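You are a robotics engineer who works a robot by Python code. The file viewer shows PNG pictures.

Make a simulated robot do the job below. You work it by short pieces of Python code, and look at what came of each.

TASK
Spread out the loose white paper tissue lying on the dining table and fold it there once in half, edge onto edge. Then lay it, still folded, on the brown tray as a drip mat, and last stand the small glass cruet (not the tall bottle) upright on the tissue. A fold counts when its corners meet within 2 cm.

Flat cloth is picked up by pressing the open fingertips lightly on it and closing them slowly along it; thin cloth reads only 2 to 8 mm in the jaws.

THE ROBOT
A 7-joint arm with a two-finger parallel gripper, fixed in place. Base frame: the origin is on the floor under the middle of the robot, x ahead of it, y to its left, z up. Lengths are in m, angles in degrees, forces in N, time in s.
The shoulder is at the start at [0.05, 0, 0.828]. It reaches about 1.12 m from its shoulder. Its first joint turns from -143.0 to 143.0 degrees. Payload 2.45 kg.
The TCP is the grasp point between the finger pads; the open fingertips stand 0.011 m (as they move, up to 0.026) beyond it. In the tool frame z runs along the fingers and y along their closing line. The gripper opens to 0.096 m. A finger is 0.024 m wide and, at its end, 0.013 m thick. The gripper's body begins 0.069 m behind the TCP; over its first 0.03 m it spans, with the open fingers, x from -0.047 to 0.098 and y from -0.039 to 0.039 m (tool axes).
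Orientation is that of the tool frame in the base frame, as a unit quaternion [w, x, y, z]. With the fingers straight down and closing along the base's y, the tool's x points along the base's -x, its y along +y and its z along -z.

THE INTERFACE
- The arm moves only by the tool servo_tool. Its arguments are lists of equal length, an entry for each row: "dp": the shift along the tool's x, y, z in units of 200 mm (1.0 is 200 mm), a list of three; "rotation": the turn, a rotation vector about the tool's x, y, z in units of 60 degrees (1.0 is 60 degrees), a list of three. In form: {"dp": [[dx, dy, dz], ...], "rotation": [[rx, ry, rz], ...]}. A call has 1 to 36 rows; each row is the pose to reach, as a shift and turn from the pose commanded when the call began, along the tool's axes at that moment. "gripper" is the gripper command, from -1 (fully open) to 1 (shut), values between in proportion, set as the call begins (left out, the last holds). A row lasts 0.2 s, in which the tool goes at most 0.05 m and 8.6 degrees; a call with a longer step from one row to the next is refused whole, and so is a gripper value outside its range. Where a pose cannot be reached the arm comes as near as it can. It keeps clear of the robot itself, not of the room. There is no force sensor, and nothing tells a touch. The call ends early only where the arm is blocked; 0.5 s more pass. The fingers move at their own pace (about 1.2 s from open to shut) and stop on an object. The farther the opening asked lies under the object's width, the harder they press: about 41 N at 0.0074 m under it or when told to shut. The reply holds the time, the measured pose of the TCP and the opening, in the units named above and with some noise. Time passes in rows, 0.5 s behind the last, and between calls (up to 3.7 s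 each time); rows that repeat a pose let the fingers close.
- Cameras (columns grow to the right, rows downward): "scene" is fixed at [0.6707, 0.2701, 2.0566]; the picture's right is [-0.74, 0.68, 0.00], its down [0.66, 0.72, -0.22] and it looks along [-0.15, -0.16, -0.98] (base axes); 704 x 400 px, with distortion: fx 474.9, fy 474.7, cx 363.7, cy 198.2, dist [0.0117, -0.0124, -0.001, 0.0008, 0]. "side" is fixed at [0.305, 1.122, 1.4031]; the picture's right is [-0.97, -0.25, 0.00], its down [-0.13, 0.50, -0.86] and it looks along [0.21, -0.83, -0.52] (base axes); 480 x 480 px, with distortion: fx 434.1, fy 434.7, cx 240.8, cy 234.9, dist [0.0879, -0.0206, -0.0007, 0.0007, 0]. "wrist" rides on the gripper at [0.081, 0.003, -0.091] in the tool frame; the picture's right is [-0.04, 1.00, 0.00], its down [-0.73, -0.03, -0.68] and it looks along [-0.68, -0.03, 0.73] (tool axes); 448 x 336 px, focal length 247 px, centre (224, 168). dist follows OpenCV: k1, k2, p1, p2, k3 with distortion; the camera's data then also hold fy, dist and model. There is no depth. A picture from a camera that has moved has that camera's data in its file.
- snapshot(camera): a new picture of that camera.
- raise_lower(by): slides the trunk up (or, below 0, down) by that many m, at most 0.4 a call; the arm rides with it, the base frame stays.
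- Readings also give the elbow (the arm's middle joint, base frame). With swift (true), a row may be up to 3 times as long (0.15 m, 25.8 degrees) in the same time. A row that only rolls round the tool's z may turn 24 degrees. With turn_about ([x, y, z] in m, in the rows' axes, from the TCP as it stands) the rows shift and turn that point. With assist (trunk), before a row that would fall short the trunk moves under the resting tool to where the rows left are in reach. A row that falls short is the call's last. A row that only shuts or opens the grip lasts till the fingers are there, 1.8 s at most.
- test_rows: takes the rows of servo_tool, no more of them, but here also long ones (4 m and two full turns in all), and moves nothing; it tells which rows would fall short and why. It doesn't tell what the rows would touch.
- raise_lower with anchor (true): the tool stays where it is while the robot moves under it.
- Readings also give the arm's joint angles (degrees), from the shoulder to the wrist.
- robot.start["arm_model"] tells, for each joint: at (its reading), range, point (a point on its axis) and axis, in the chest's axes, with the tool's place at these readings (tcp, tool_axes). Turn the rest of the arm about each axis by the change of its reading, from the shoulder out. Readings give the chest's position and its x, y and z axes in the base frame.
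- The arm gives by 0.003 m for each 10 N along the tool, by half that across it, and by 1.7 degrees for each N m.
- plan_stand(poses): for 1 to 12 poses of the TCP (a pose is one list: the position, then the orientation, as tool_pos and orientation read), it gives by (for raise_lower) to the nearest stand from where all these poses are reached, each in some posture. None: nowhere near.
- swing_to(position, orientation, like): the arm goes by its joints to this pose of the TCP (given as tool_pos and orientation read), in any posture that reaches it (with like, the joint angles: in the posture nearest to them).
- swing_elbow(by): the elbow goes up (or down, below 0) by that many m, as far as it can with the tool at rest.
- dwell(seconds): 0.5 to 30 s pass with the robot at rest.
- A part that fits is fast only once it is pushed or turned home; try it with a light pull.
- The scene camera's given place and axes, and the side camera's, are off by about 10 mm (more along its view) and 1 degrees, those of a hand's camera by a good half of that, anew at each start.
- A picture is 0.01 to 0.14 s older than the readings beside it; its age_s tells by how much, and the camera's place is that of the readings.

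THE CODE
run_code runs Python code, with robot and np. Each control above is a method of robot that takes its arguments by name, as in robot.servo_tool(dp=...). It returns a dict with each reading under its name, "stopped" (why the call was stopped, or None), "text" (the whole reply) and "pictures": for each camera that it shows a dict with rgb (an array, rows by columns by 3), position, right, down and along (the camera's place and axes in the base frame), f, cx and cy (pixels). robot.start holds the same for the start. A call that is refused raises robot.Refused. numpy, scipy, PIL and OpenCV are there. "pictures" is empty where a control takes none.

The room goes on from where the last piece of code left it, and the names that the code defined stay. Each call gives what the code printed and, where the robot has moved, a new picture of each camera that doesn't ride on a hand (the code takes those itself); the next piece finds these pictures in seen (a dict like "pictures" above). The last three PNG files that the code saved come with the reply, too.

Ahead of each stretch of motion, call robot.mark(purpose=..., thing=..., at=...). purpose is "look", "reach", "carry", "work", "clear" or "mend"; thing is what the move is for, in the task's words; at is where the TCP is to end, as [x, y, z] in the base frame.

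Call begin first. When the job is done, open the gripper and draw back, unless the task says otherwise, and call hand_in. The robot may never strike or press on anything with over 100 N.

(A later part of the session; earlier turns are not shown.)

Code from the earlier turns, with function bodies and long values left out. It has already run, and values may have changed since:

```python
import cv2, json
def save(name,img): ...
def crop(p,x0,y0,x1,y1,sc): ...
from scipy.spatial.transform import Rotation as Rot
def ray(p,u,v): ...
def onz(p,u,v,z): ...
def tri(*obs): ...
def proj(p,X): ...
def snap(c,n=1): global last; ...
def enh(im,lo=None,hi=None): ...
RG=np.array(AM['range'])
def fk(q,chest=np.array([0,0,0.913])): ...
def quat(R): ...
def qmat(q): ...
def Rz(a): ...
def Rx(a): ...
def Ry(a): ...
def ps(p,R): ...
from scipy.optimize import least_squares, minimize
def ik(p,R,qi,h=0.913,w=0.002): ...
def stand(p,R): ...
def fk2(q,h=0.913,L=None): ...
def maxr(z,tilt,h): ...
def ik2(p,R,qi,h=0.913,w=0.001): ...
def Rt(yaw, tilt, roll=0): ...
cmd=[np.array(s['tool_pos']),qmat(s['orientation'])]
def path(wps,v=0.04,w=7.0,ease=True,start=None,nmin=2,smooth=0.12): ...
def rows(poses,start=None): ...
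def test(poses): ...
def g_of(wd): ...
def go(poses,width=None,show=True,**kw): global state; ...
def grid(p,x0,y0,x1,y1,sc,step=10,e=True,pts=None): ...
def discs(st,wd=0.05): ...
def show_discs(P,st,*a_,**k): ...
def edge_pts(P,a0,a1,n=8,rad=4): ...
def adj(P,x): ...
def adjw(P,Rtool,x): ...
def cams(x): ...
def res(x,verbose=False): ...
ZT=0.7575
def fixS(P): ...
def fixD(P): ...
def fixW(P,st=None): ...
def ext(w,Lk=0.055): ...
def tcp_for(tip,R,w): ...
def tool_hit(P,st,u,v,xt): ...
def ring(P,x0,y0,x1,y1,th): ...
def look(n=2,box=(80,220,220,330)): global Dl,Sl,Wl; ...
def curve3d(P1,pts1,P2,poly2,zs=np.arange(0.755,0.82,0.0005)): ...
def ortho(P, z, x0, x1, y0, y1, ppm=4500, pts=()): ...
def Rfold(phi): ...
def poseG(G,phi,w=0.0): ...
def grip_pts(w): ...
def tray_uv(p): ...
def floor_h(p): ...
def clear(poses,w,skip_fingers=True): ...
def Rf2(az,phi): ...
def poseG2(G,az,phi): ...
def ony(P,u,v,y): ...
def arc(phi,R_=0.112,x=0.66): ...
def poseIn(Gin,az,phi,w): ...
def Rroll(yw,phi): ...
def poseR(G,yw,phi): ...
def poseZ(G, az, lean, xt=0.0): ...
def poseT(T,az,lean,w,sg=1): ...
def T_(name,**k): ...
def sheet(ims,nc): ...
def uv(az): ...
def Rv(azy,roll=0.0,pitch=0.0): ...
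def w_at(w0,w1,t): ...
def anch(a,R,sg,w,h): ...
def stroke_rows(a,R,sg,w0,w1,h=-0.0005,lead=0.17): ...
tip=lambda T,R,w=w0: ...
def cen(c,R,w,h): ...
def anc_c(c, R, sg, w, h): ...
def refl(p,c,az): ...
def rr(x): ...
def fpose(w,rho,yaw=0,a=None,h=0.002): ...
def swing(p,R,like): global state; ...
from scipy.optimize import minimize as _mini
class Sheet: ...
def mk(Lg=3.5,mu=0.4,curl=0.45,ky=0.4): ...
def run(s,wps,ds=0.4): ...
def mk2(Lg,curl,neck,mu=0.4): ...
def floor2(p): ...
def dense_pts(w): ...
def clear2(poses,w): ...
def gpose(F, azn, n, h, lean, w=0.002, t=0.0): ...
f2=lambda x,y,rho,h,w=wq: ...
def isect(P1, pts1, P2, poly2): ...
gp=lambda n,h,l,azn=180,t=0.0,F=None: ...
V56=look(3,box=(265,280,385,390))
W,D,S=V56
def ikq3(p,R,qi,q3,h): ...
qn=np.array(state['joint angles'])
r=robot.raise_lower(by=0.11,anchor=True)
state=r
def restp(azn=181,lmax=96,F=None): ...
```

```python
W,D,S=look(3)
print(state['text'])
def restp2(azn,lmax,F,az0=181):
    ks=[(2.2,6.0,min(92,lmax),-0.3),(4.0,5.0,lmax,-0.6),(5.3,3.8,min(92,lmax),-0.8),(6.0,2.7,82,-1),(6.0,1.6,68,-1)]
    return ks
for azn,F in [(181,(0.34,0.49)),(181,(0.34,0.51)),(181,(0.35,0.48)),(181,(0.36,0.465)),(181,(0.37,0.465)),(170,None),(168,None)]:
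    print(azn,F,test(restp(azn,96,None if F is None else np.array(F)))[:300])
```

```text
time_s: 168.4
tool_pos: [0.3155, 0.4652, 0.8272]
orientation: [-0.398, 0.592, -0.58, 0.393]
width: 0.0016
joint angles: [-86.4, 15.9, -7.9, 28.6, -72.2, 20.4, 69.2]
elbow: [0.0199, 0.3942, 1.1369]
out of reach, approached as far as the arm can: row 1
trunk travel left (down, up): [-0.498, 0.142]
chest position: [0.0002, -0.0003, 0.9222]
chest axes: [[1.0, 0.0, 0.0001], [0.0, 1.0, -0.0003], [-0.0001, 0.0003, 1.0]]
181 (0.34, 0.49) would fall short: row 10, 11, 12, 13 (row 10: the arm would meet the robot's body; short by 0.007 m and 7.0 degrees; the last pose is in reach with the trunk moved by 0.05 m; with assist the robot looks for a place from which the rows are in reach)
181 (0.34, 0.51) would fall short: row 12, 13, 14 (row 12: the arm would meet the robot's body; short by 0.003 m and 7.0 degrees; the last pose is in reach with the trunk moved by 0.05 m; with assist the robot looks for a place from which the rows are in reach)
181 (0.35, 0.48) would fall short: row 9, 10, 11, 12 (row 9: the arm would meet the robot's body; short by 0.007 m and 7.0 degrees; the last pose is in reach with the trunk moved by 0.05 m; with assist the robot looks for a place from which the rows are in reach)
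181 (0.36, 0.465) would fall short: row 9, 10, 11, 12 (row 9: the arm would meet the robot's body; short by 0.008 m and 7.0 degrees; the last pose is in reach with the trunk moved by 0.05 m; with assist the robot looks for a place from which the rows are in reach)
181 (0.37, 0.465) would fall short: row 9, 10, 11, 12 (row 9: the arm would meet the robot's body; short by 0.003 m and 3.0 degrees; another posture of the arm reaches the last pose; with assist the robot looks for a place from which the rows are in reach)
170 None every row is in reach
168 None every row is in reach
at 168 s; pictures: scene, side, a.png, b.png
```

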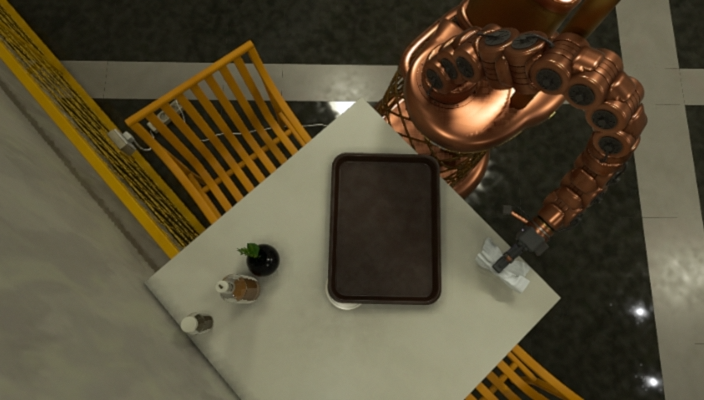

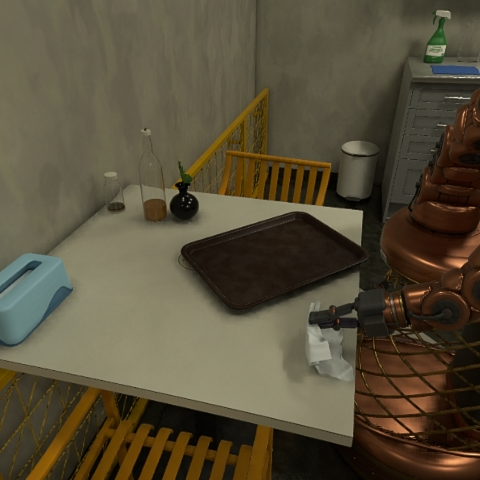

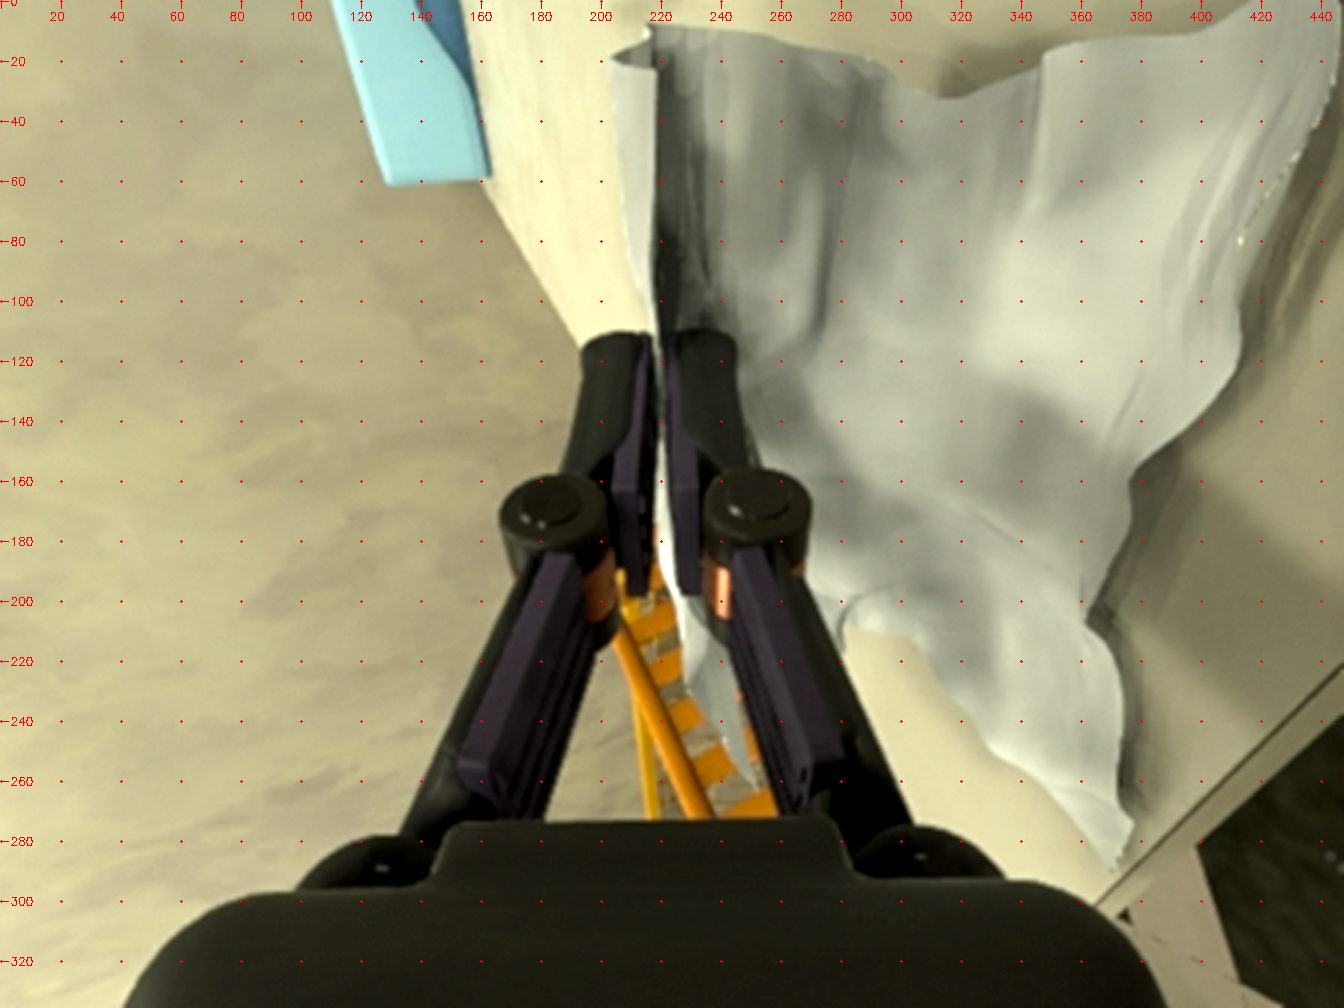

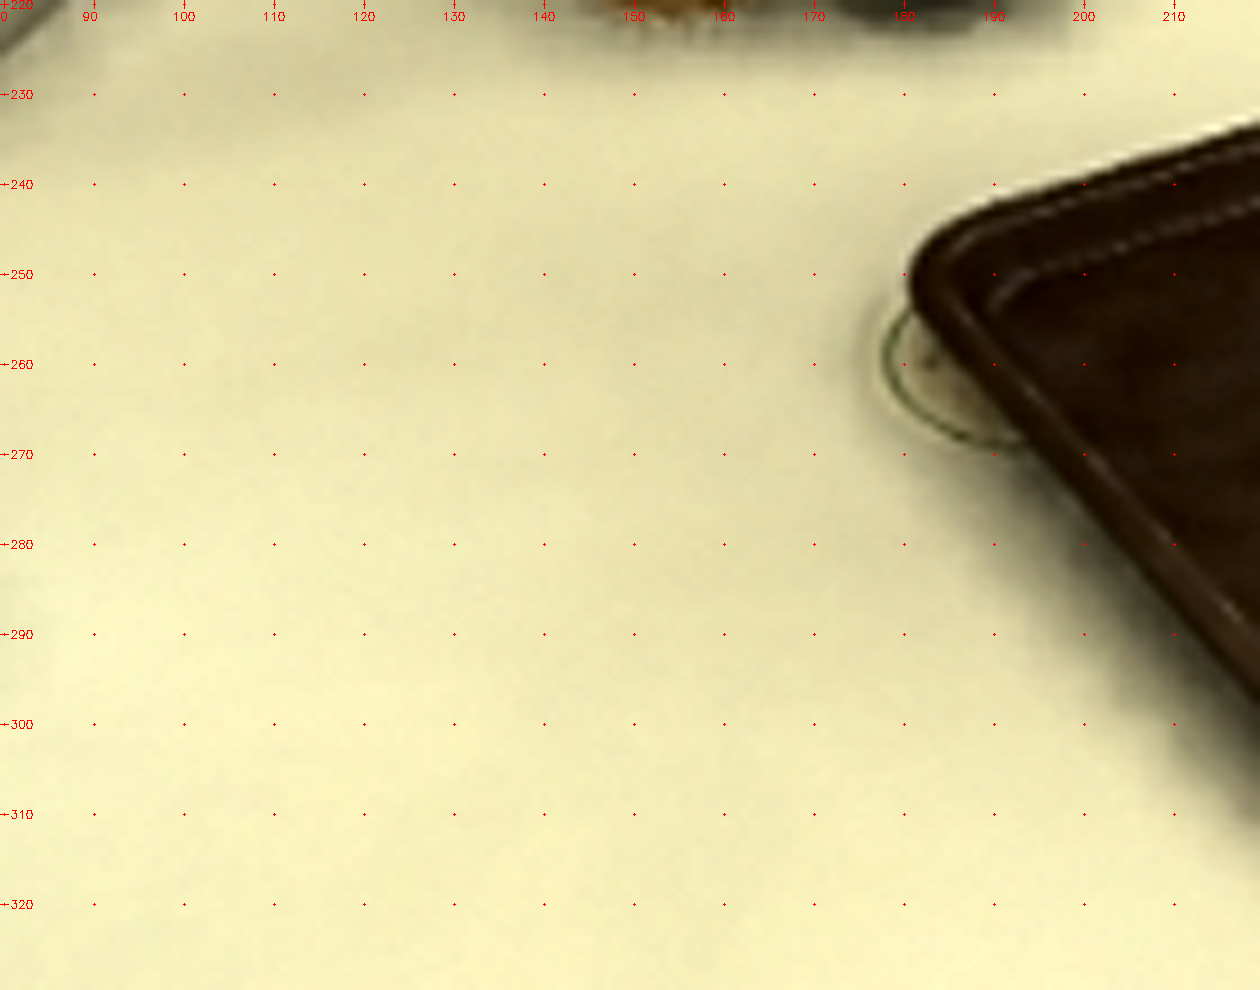

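```python
save('b.png',grid(D,285,280,385,400,10,step=10))
save('c.png',grid(S,460,200,570,310,10,step=10))
```

```text
at 168 s; pictures: b.png, c.png
```

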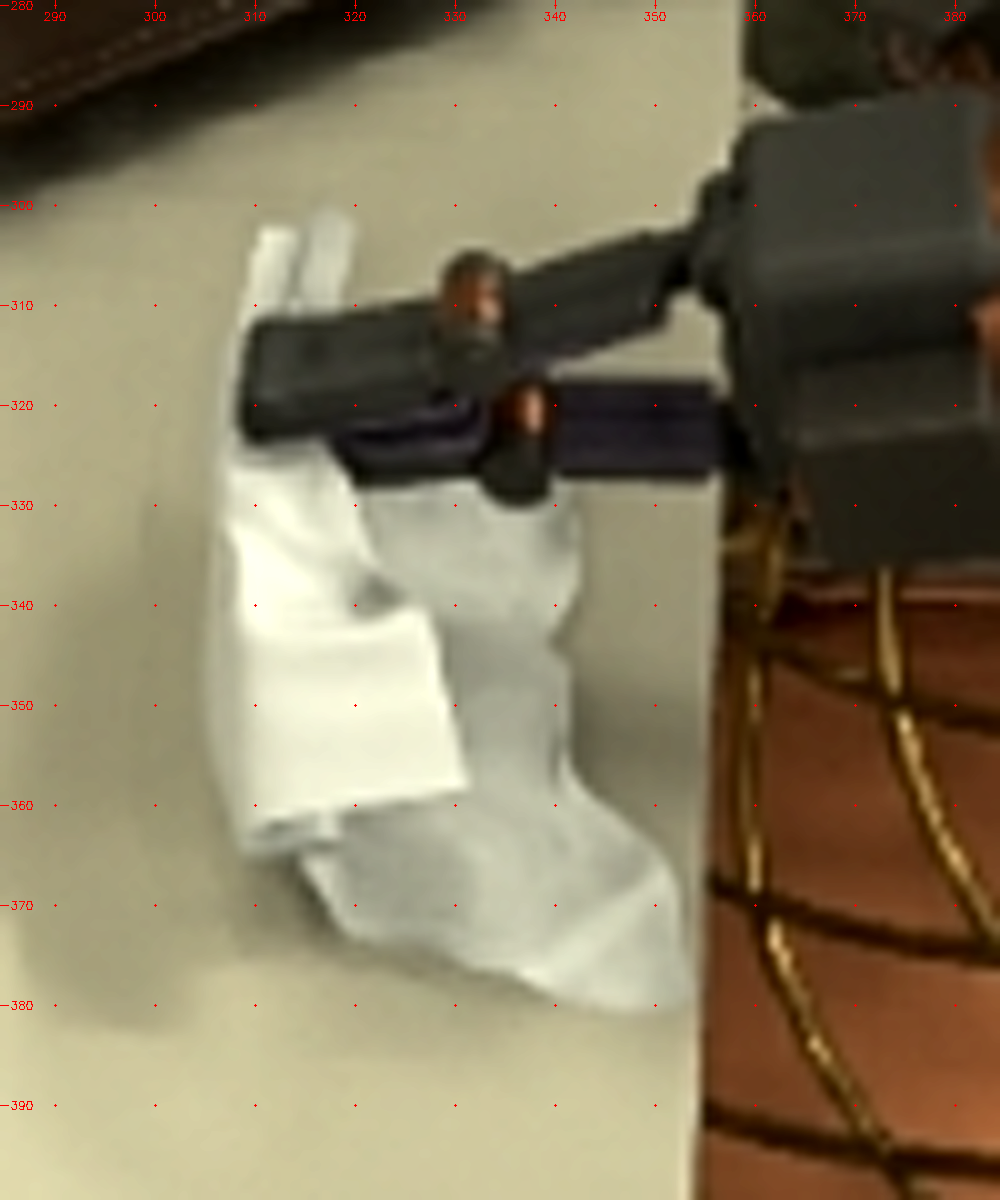

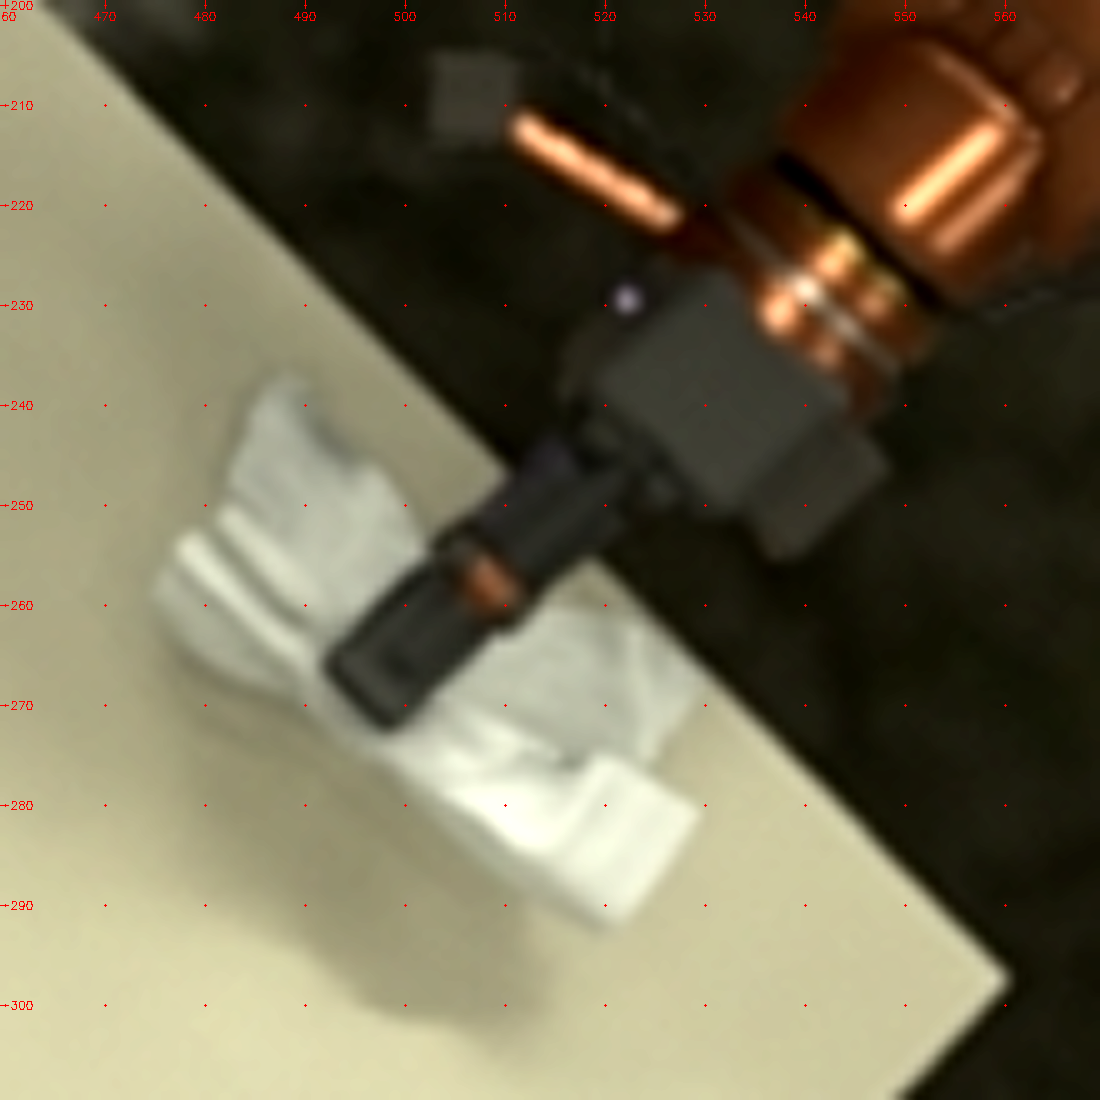

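```python
def tp(x,y,h,lean,az,w=0.002): return gpose((x,y),az,0,h/100,lean,w)
for az in (173,171,169):
    wp=[tp(0.319,0.461,6.0,90,az+3),tp(0.301,0.458,5.0,96,az),tp(0.290,0.456,3.8,92,az),tp(0.284,0.455,2.7,82,az),tp(0.284,0.455,1.6,68,az)]
    P_=path(wp,v=0.01,w=8)
    print(az,len(P_),test(P_)[:200],clear2(P_,0.002))
```

```text
173 12 would fall short: row 10, 11, 12 (row 10: the arm would meet the robot's body; short by 0.003 m and 7.0 degrees; the last pose is in reach with the trunk moved by 0.05 m; with assist the robot looks f [49, 49, 44, 34, 28, 21, 17, 14, 11, 9, 5, 4]
171 12 would fall short: row 11, 12 (row 11: the arm would meet the robot's body; short by 0.002 m and 4.0 degrees; the last pose is in reach with the trunk moved by 0.05 m; with assist the robot looks for a [49, 49, 44, 34, 28, 22, 18, 14, 11, 9, 5, 4]
169 12 every row is in reach [49, 49, 45, 35, 28, 21, 18, 14, 11, 9, 5, 4]
at 168 s; pictures: scene, side
```

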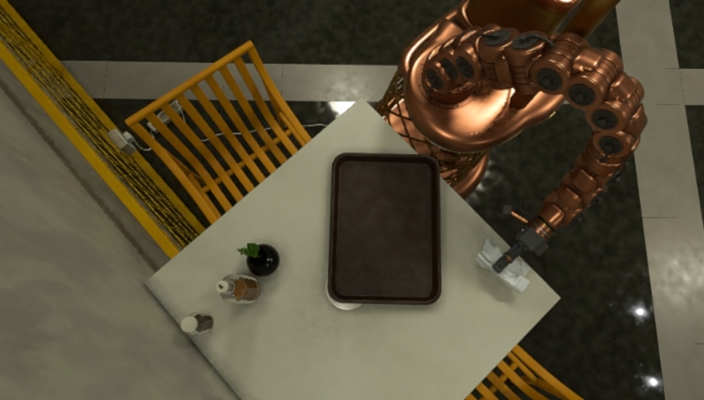

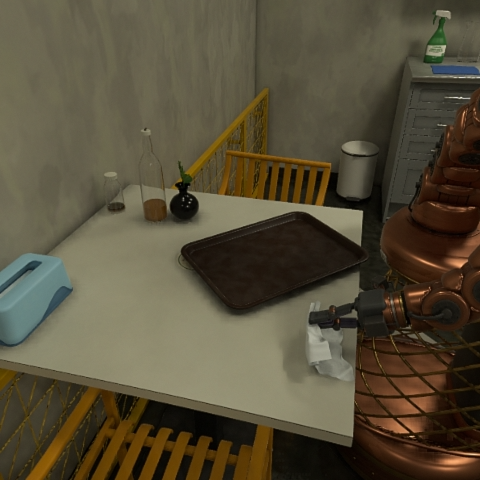

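```python
az=169
wp=[tp(0.319,0.461,6.0,90,az+3),tp(0.301,0.458,5.0,96,az),tp(0.292,0.456,4.0,93,az)]
P_=path(wp,v=0.01,w=8);t_=test(P_);print(len(P_),t_)
if 'every row' in t_:
    robot.mark(purpose='work',thing='white paper tissue',at=[float(x) for x in P_[-1][0]])
    go(P_)
    W,D,S=look(3,(285,280,385,400))
    save('c.png',grid(S,460,200,570,310,10,step=10))
```

```text
9 every row is in reach
t 170.6 pos [0.2661, 0.4615, 0.7945] err mm [-1.2  0.7 -1.7] deg [-0.3  0.2  0.1] w 0.0016 q [-92.4, 24.4, -7.9, 22.1, -62.5, 32.4, 71.7] chest 0.9222 stopped None
at 171 s; pictures: scene, side, a.png, b.png, c.png
```

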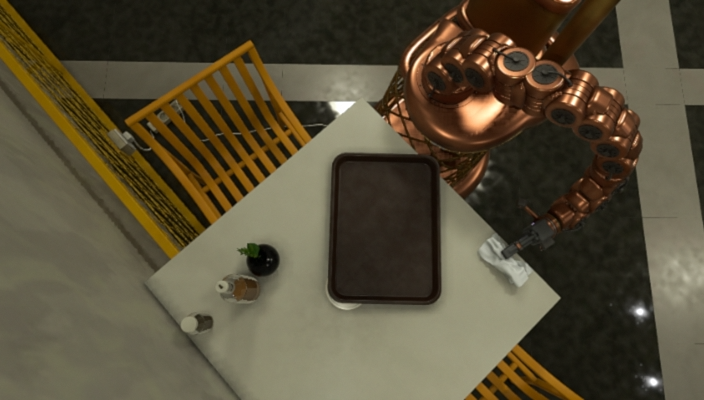

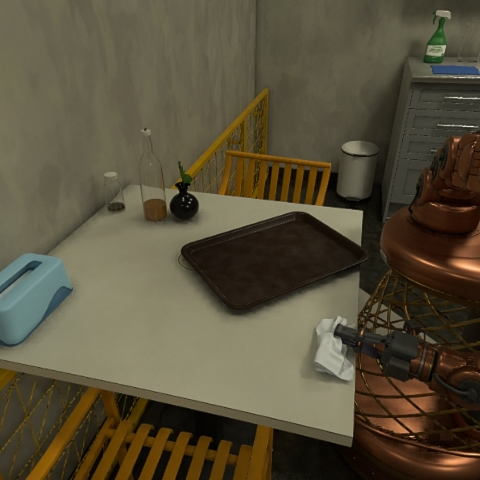

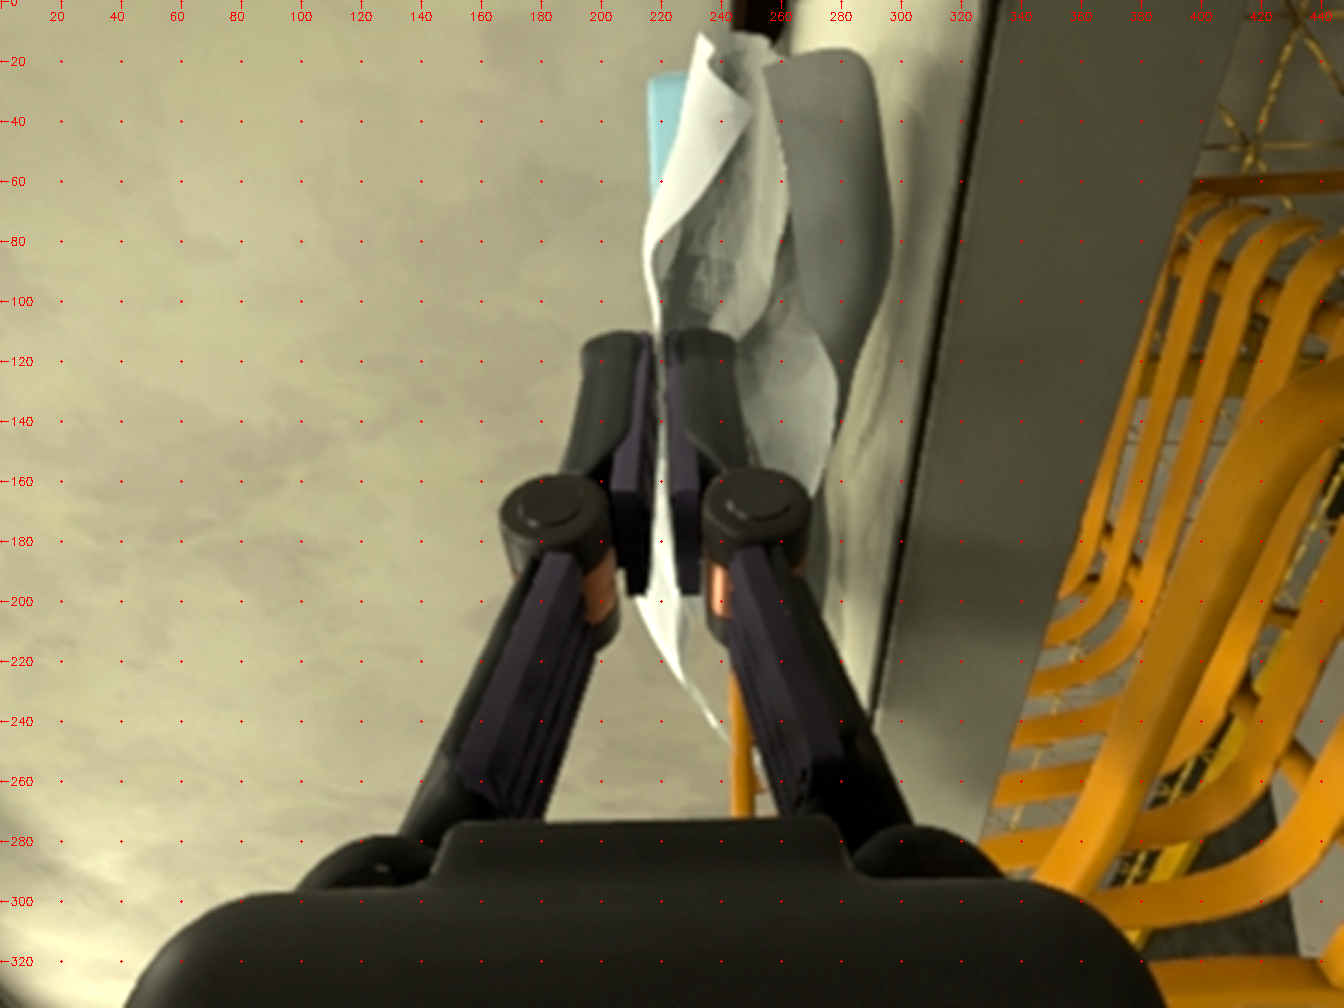

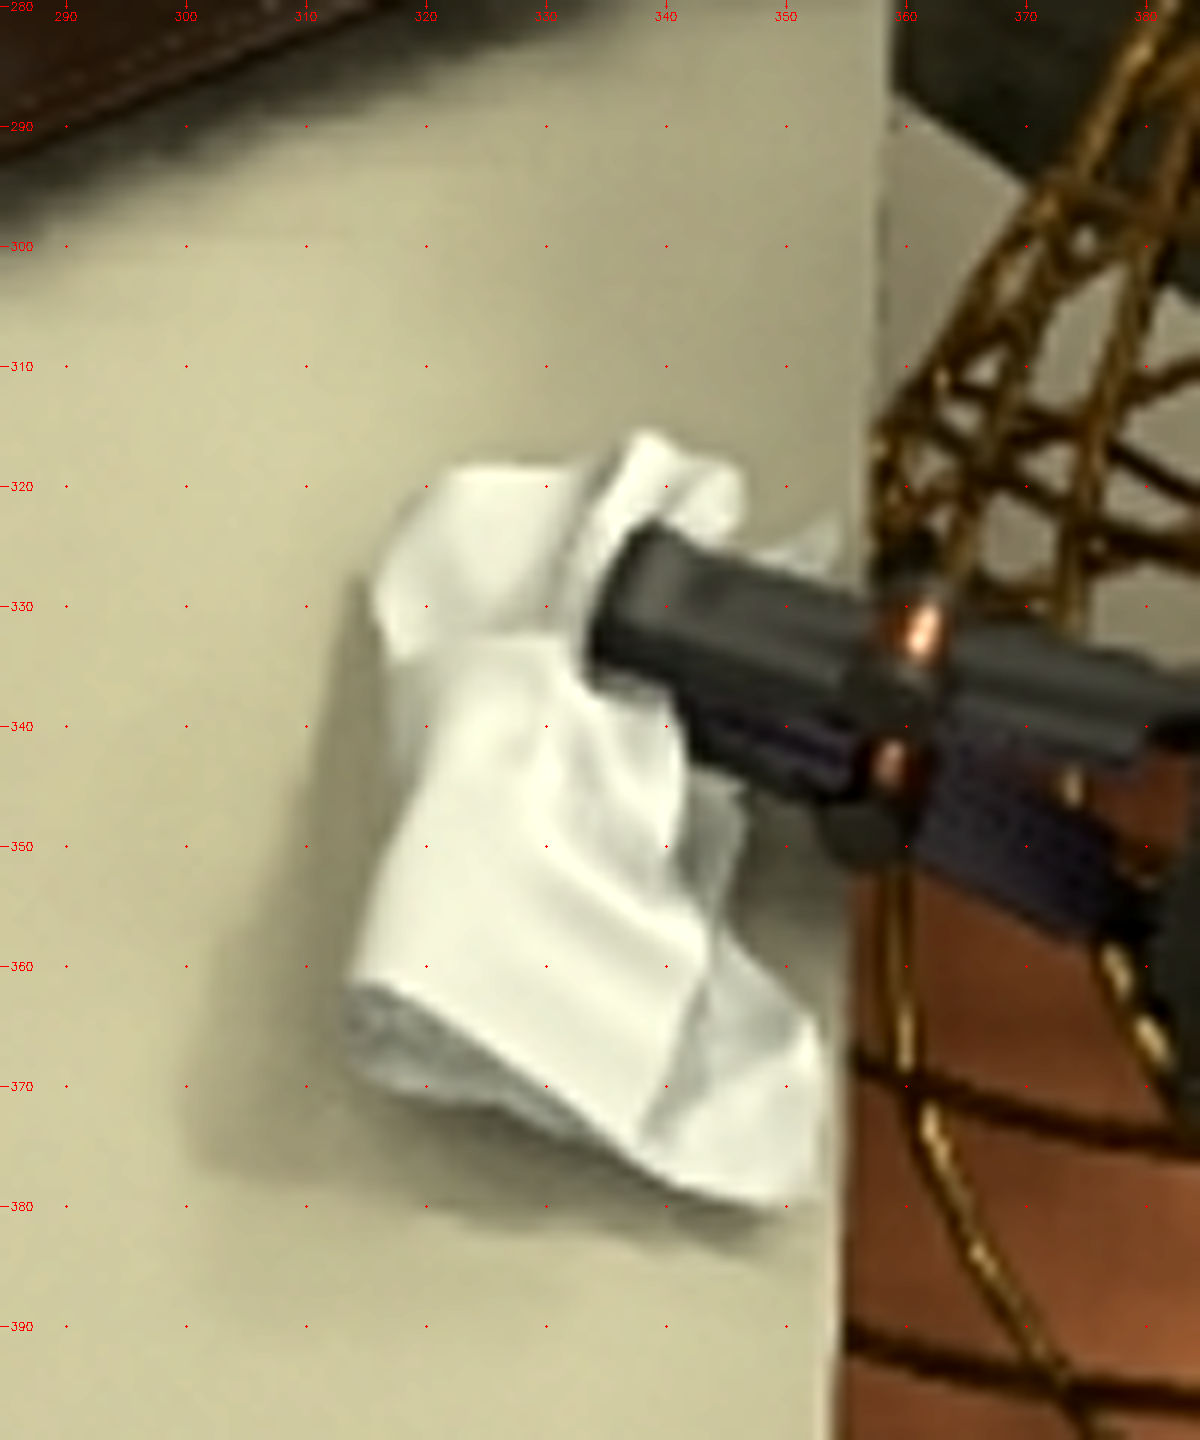

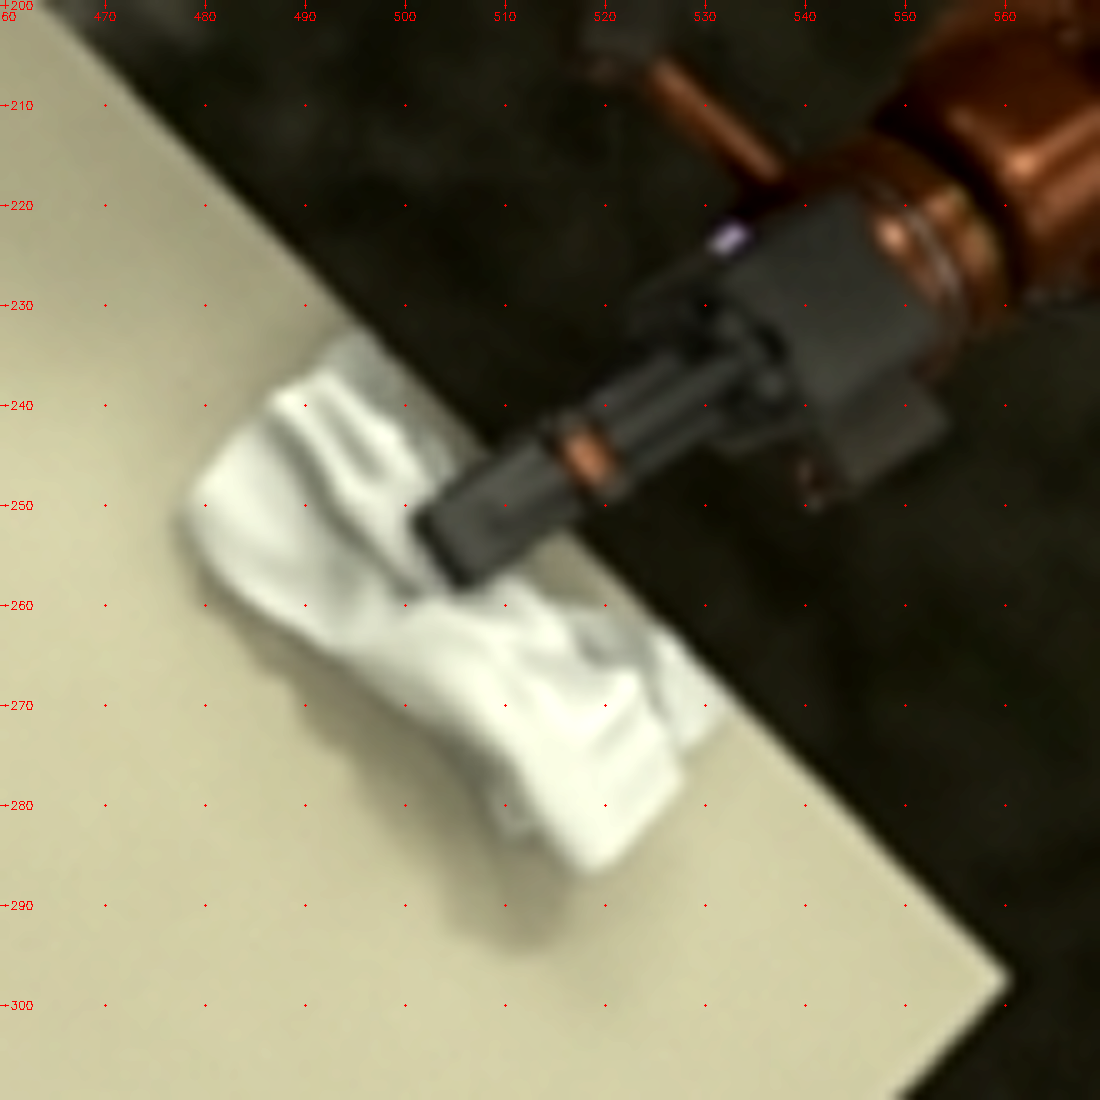

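```python
A=T_('A',W=(250,35),S=(492,236.5));A=T_('A',W=(250,35),D=(346,322));A=T_('A',W=(250,35),D=(346,322),S=(492,236.5))
Dd=T_('D',W=(254,22),D=(354,322),S=(495,231.5))
B=T_('B',D=(337.5,375),S=(527.5,277.5))
C=T_('C',D=(352,379.5),S=(532,271))
T_('foldB',D=(314,362),S=(519,286.5))
T_('ABkink',D=(343.5,358),S=(522.5,267))
T_('CDkink',D=(352.5,364),S=(525,262))
print('CD mid',onz(D,346.5,346,ZT+0.004), onz(D,344,357,ZT+0.004))
T_('foldA',D=(316,328),S=(478,251))
save('a.png',grid(W,180,0,340,260,5,step=10))
```

```text
A [0.2704 0.4064 0.7821] h 25 [2.9 2.9]
A [0.2693 0.4099 0.7815] h 24 [1.1 1.1]
A [0.2695 0.4071 0.7804] h 23 [2.9 2.1 3.5]
D [0.2536 0.4026 0.78  ] h 23 [2.5 1.9 3. ]
B [0.2772 0.5472 0.7727] h 15 [0.8 0.8]
C [0.2522 0.5448 0.7661] h 9 [1.7 1.7]
foldB [0.3189 0.5446 0.7912] h 34 [1.2 1.2]
ABkink [0.27   0.5163 0.7856] h 28 [1.1 1.1]
CDkink [0.2519 0.5141 0.7731] h 16 [0.4 0.4]
CD mid [0.2637 0.4586 0.7615] [0.2669 0.4891 0.7615]
foldA [0.3236 0.409  0.7504] h -7 [4.4 4.4]
at 171 s; pictures: a.png
```

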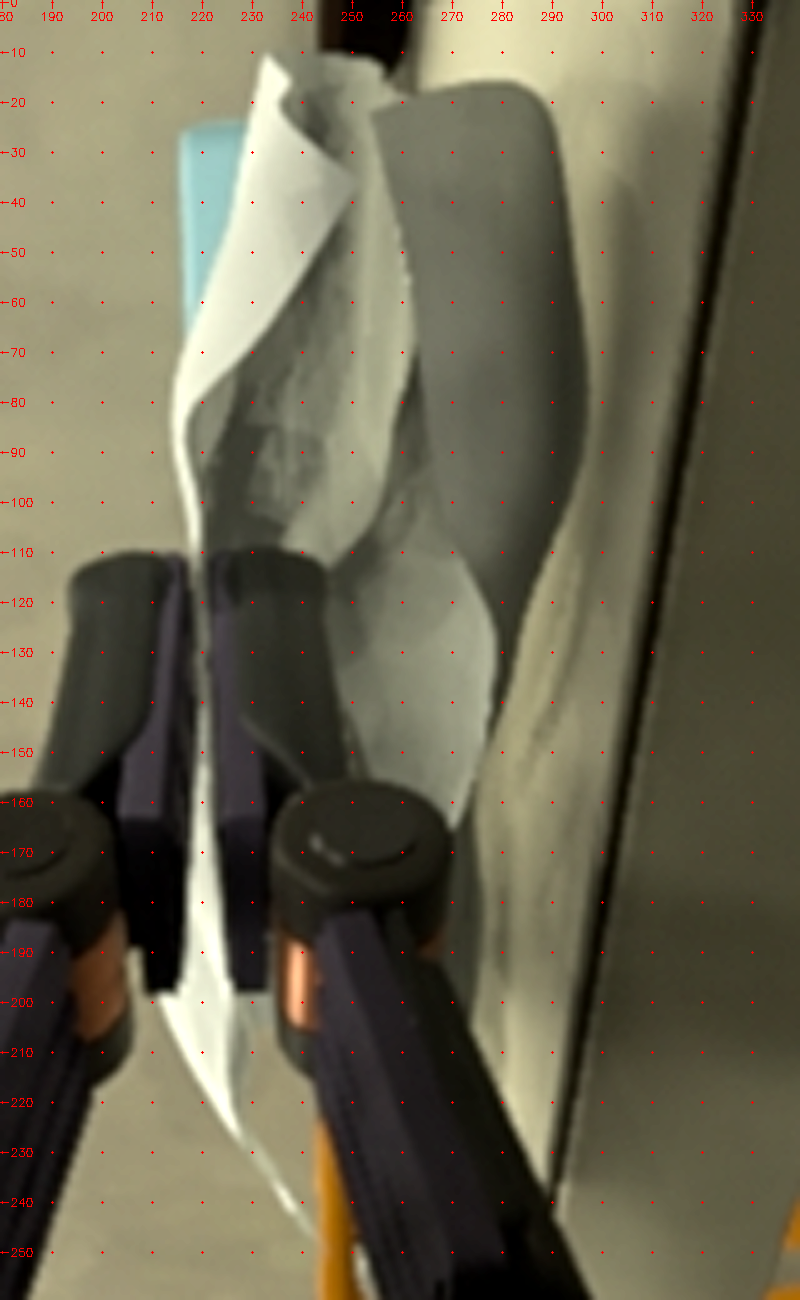

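```python
import copy,time
def cont(s,cur,wps,ds=0.4):
    cur=np.array(cur,float)
    for w_ in wps:
        w_=np.array(w_,float);m=int(max(np.linalg.norm((w_-cur)[:2])/ds,abs(w_[2]-cur[2])/6))+1
        for k in range(1,m+1):
            c=cur+(w_-cur)*k/m;s.step(c[:2],c[2])
        cur=w_
    return cur
def release(s,lean,dep=1.3):
    # whole sheet free, CD end pinned (hinge); returns x,z from CD end to AB edge
    th=np.r_[np.full(3,-np.radians(90+lean)),s.th];k0=np.r_[0,0.3,0.3,s.k0];ds=s.ds
    thr=th[::-1]+np.pi; k0r=-k0[1:][::-1]; k0r=k0r.copy()
    x0,z0=s.x[-1],max(s.z[-1],0)
    def f(t):
        d=np.diff(t)/ds-k0r;m=np.clip(d,-0.4,0.4);E=((m*d-0.5*m*m)*ds+0.01*d*d*ds).sum();mm=m+0.02*d
        z=z0+np.cumsum(np.sin(t))*ds;pen=np.minimum(z,0);E+=s.w*ds*z.sum()+30*(pen*pen).sum()
        cz=np.cumsum((s.w*ds+60*pen)[::-1])[::-1]
        return E,np.r_[0,mm]-np.r_[mm,0]+ds*np.cos(t)*cz
    r=_mini(f,thr,jac=True,method='BFGS',options=dict(gtol=1e-6,maxiter=1000));t=r.x
    return np.r_[x0,x0+np.cumsum(np.cos(t))*ds],np.r_[z0,z0+np.cumsum(np.sin(t))*ds]
t0_=time.time()
img=np.full((900,1200,3),255,np.uint8)
base=[(-3,3.5,25),(0,6.2,68),(2.2,6,90),(3.9,5,96),(4.8,4,93)]
var=[[(6.4,3.8,95),(6.4,2.0,75)],[(6.0,2.7,82),(6.4,1.8,70)],[(6.4,3.0,95),(6.4,2.2,85)],[(6.8,3.8,98),(6.8,1.8,80)]]
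for i,Lg in enumerate([3.0,3.5,4.2]):
    s0=mk2(Lg,0.3,0.7);run(s0,base);print('Lg',Lg,'end',s0.x[-1].round(2))
    for j,v_ in enumerate(var):
        s=copy.deepcopy(s0);c=cont(s,base[-1],v_)
        x,z=release(s,c[2])
        edge=c[0]+1.3*np.sin(np.radians(c[2]))
        print(' ',j,'CD',s.x[-1].round(2),'edge',edge.round(2),'gap',(s.x[-1]-edge).round(2),'F',np.round(s.F,3),'released edge',(x[-1]-x[0]).round(2),z[-1].round(2))
        o=np.array([300*j+90,300*i+270]);tf=lambda x,z:(np.c_[x*20,-z*20]+o).astype(np.int32)
        cv2.polylines(img,[tf(s.x,s.z)],0,(0,0,0),1);cv2.polylines(img,[tf(x,z)],0,(255,0,0),1);cv2.polylines(img,[tf(s0.x,s0.z)],0,(0,150,0),1)
save('a.png',img);print(time.time()-t0_)
```

```text
Lg 3.0 end 6.73
  0 CD 6.98 edge 7.66 gap -0.68 F [-0.157 -0.102] released edge 1.42 -0.0
  1 CD 6.73 edge 7.62 gap -0.89 F [ 0.056 -0.028] released edge 0.87 -0.0
  2 CD 6.74 edge 7.7 gap -0.96 F [-0.058 -0.066] released edge 0.94 -0.0
  3 CD 7.36 edge 8.08 gap -0.72 F [-0.171 -0.098] released edge 1.39 -0.0
Lg 3.5 end 6.85
  0 CD 7.62 edge 7.66 gap -0.04 F [-0.127 -0.142] released edge 0.4 -0.0
  1 CD 7.03 edge 7.62 gap -0.59 F [ 0.125 -0.045] released edge 0.41 -0.0
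  2 CD 7.35 edge 7.7 gap -0.34 F [ 0.008 -0.082] released edge 0.12 -0.0
  3 CD 7.98 edge 8.08 gap -0.1 F [-0.143 -0.141] released edge 0.38 -0.0
Lg 4.2 end 6.91
  0 CD 7.58 edge 7.66 gap -0.07 F [-0.087 -0.149] released edge -0.25 3.07
  1 CD 6.97 edge 7.62 gap -0.65 F [ 0.093 -0.08 ] released edge 0.31 1.4
  2 CD 7.3 edge 7.7 gap -0.39 F [ 0.027 -0.098] released edge -0.02 1.61
  3 CD 7.93 edge 8.08 gap -0.15 F [-0.1   -0.147] released edge -0.04 2.57
15.199159860610962
at 171 s; pictures: a.png
```

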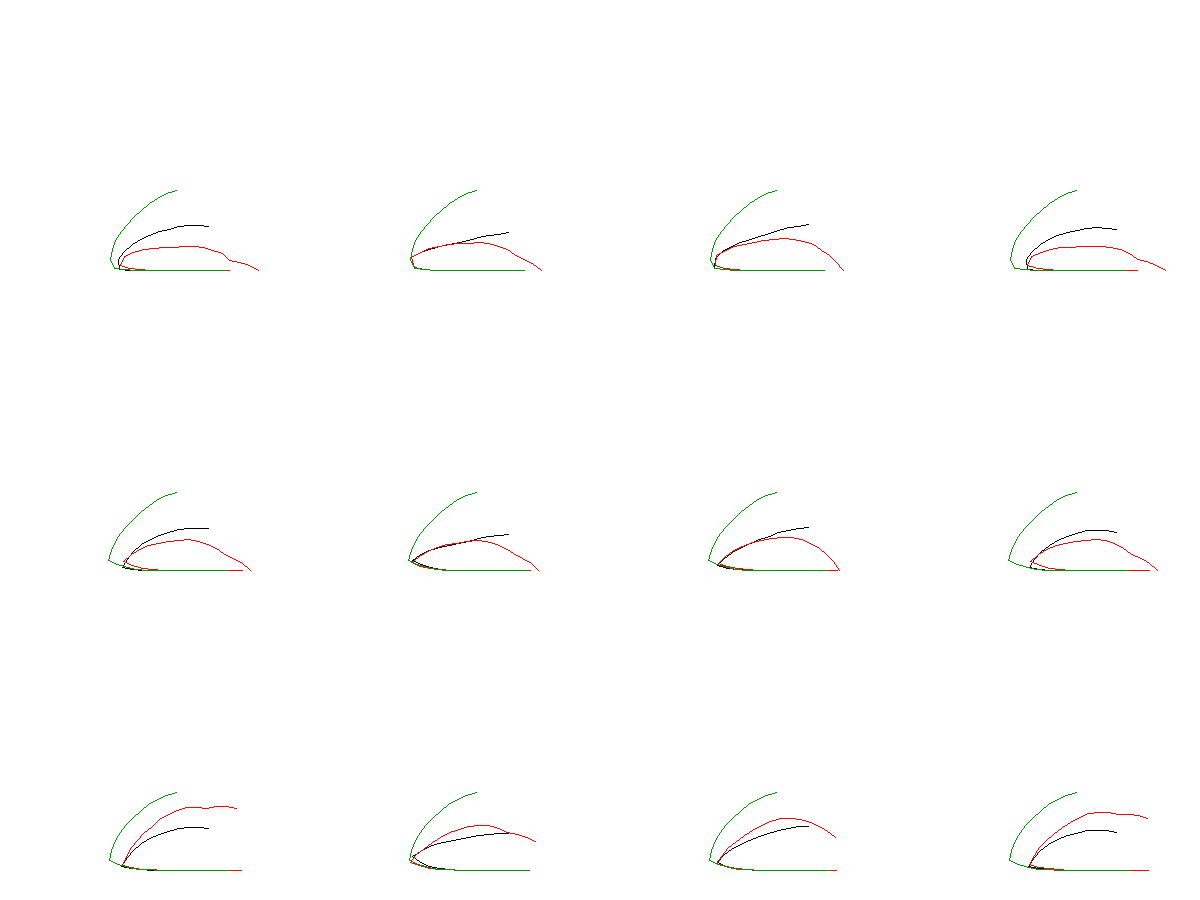

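```python
for az in (169,167,165):
    wp=[tp(0.281,0.456,2.8,83,az),tp(0.275,0.456,1.9,73,az)]
    P_=path(wp,v=0.008,w=7);t_=test(P_);print(az,len(P_),t_[:200],clear2(P_,0.002))
    if 'every row' in t_: break
if 'every row' in t_:
    robot.mark(purpose='work',thing='white paper tissue',at=[float(x) for x in P_[-1][0]])
    go(P_)
    W,D,S=look(3,(285,280,385,400))
    save('c.png',grid(S,460,200,570,310,10,step=10))
```

```text
169 6 every row is in reach [15, 13, 11, 10, 8, 6]
t 171.7 pos [0.2642, 0.4622, 0.7926] err mm [12.9  1.6  8.7] deg [ -3.6 -18.3   0.3] w 0.0016 q [-92.4, 24.2, -8.1, 22.2, -62.0, 32.0, 71.8] chest 0.9222 stopped stopped in row 3: the arm was blocked (arm near the robot's body); the commanded pose is now the measured one
time_s: 171.7
tool_pos: [0.2642, 0.4622, 0.7926]
orientation: [-0.457, 0.445, -0.536, 0.553]
width: 0.0016
joint angles: [-92.4, 24.2, -8.1, 22.2, -62.0, 32.0, 71.8]
elbow: [-0.0364, 0.4465, 1.0038]
joints allow a turn about the tool's z of: [110.0, 0.0]
trunk travel left (down, up): [-0.498, 0.142]
chest position: [0.0003, -0.0002, 0.9222]
chest axes: [[1.0, 0.0, 0.0], [0.0, 1.0, -0.0004], [0.0, 0.0004, 1.0]]
stopped in row 3: the arm was blocked (arm near the robot's body); the commanded pose is now the measured one
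at 172 s; pictures: scene, side, a.png, b.png, c.png
```

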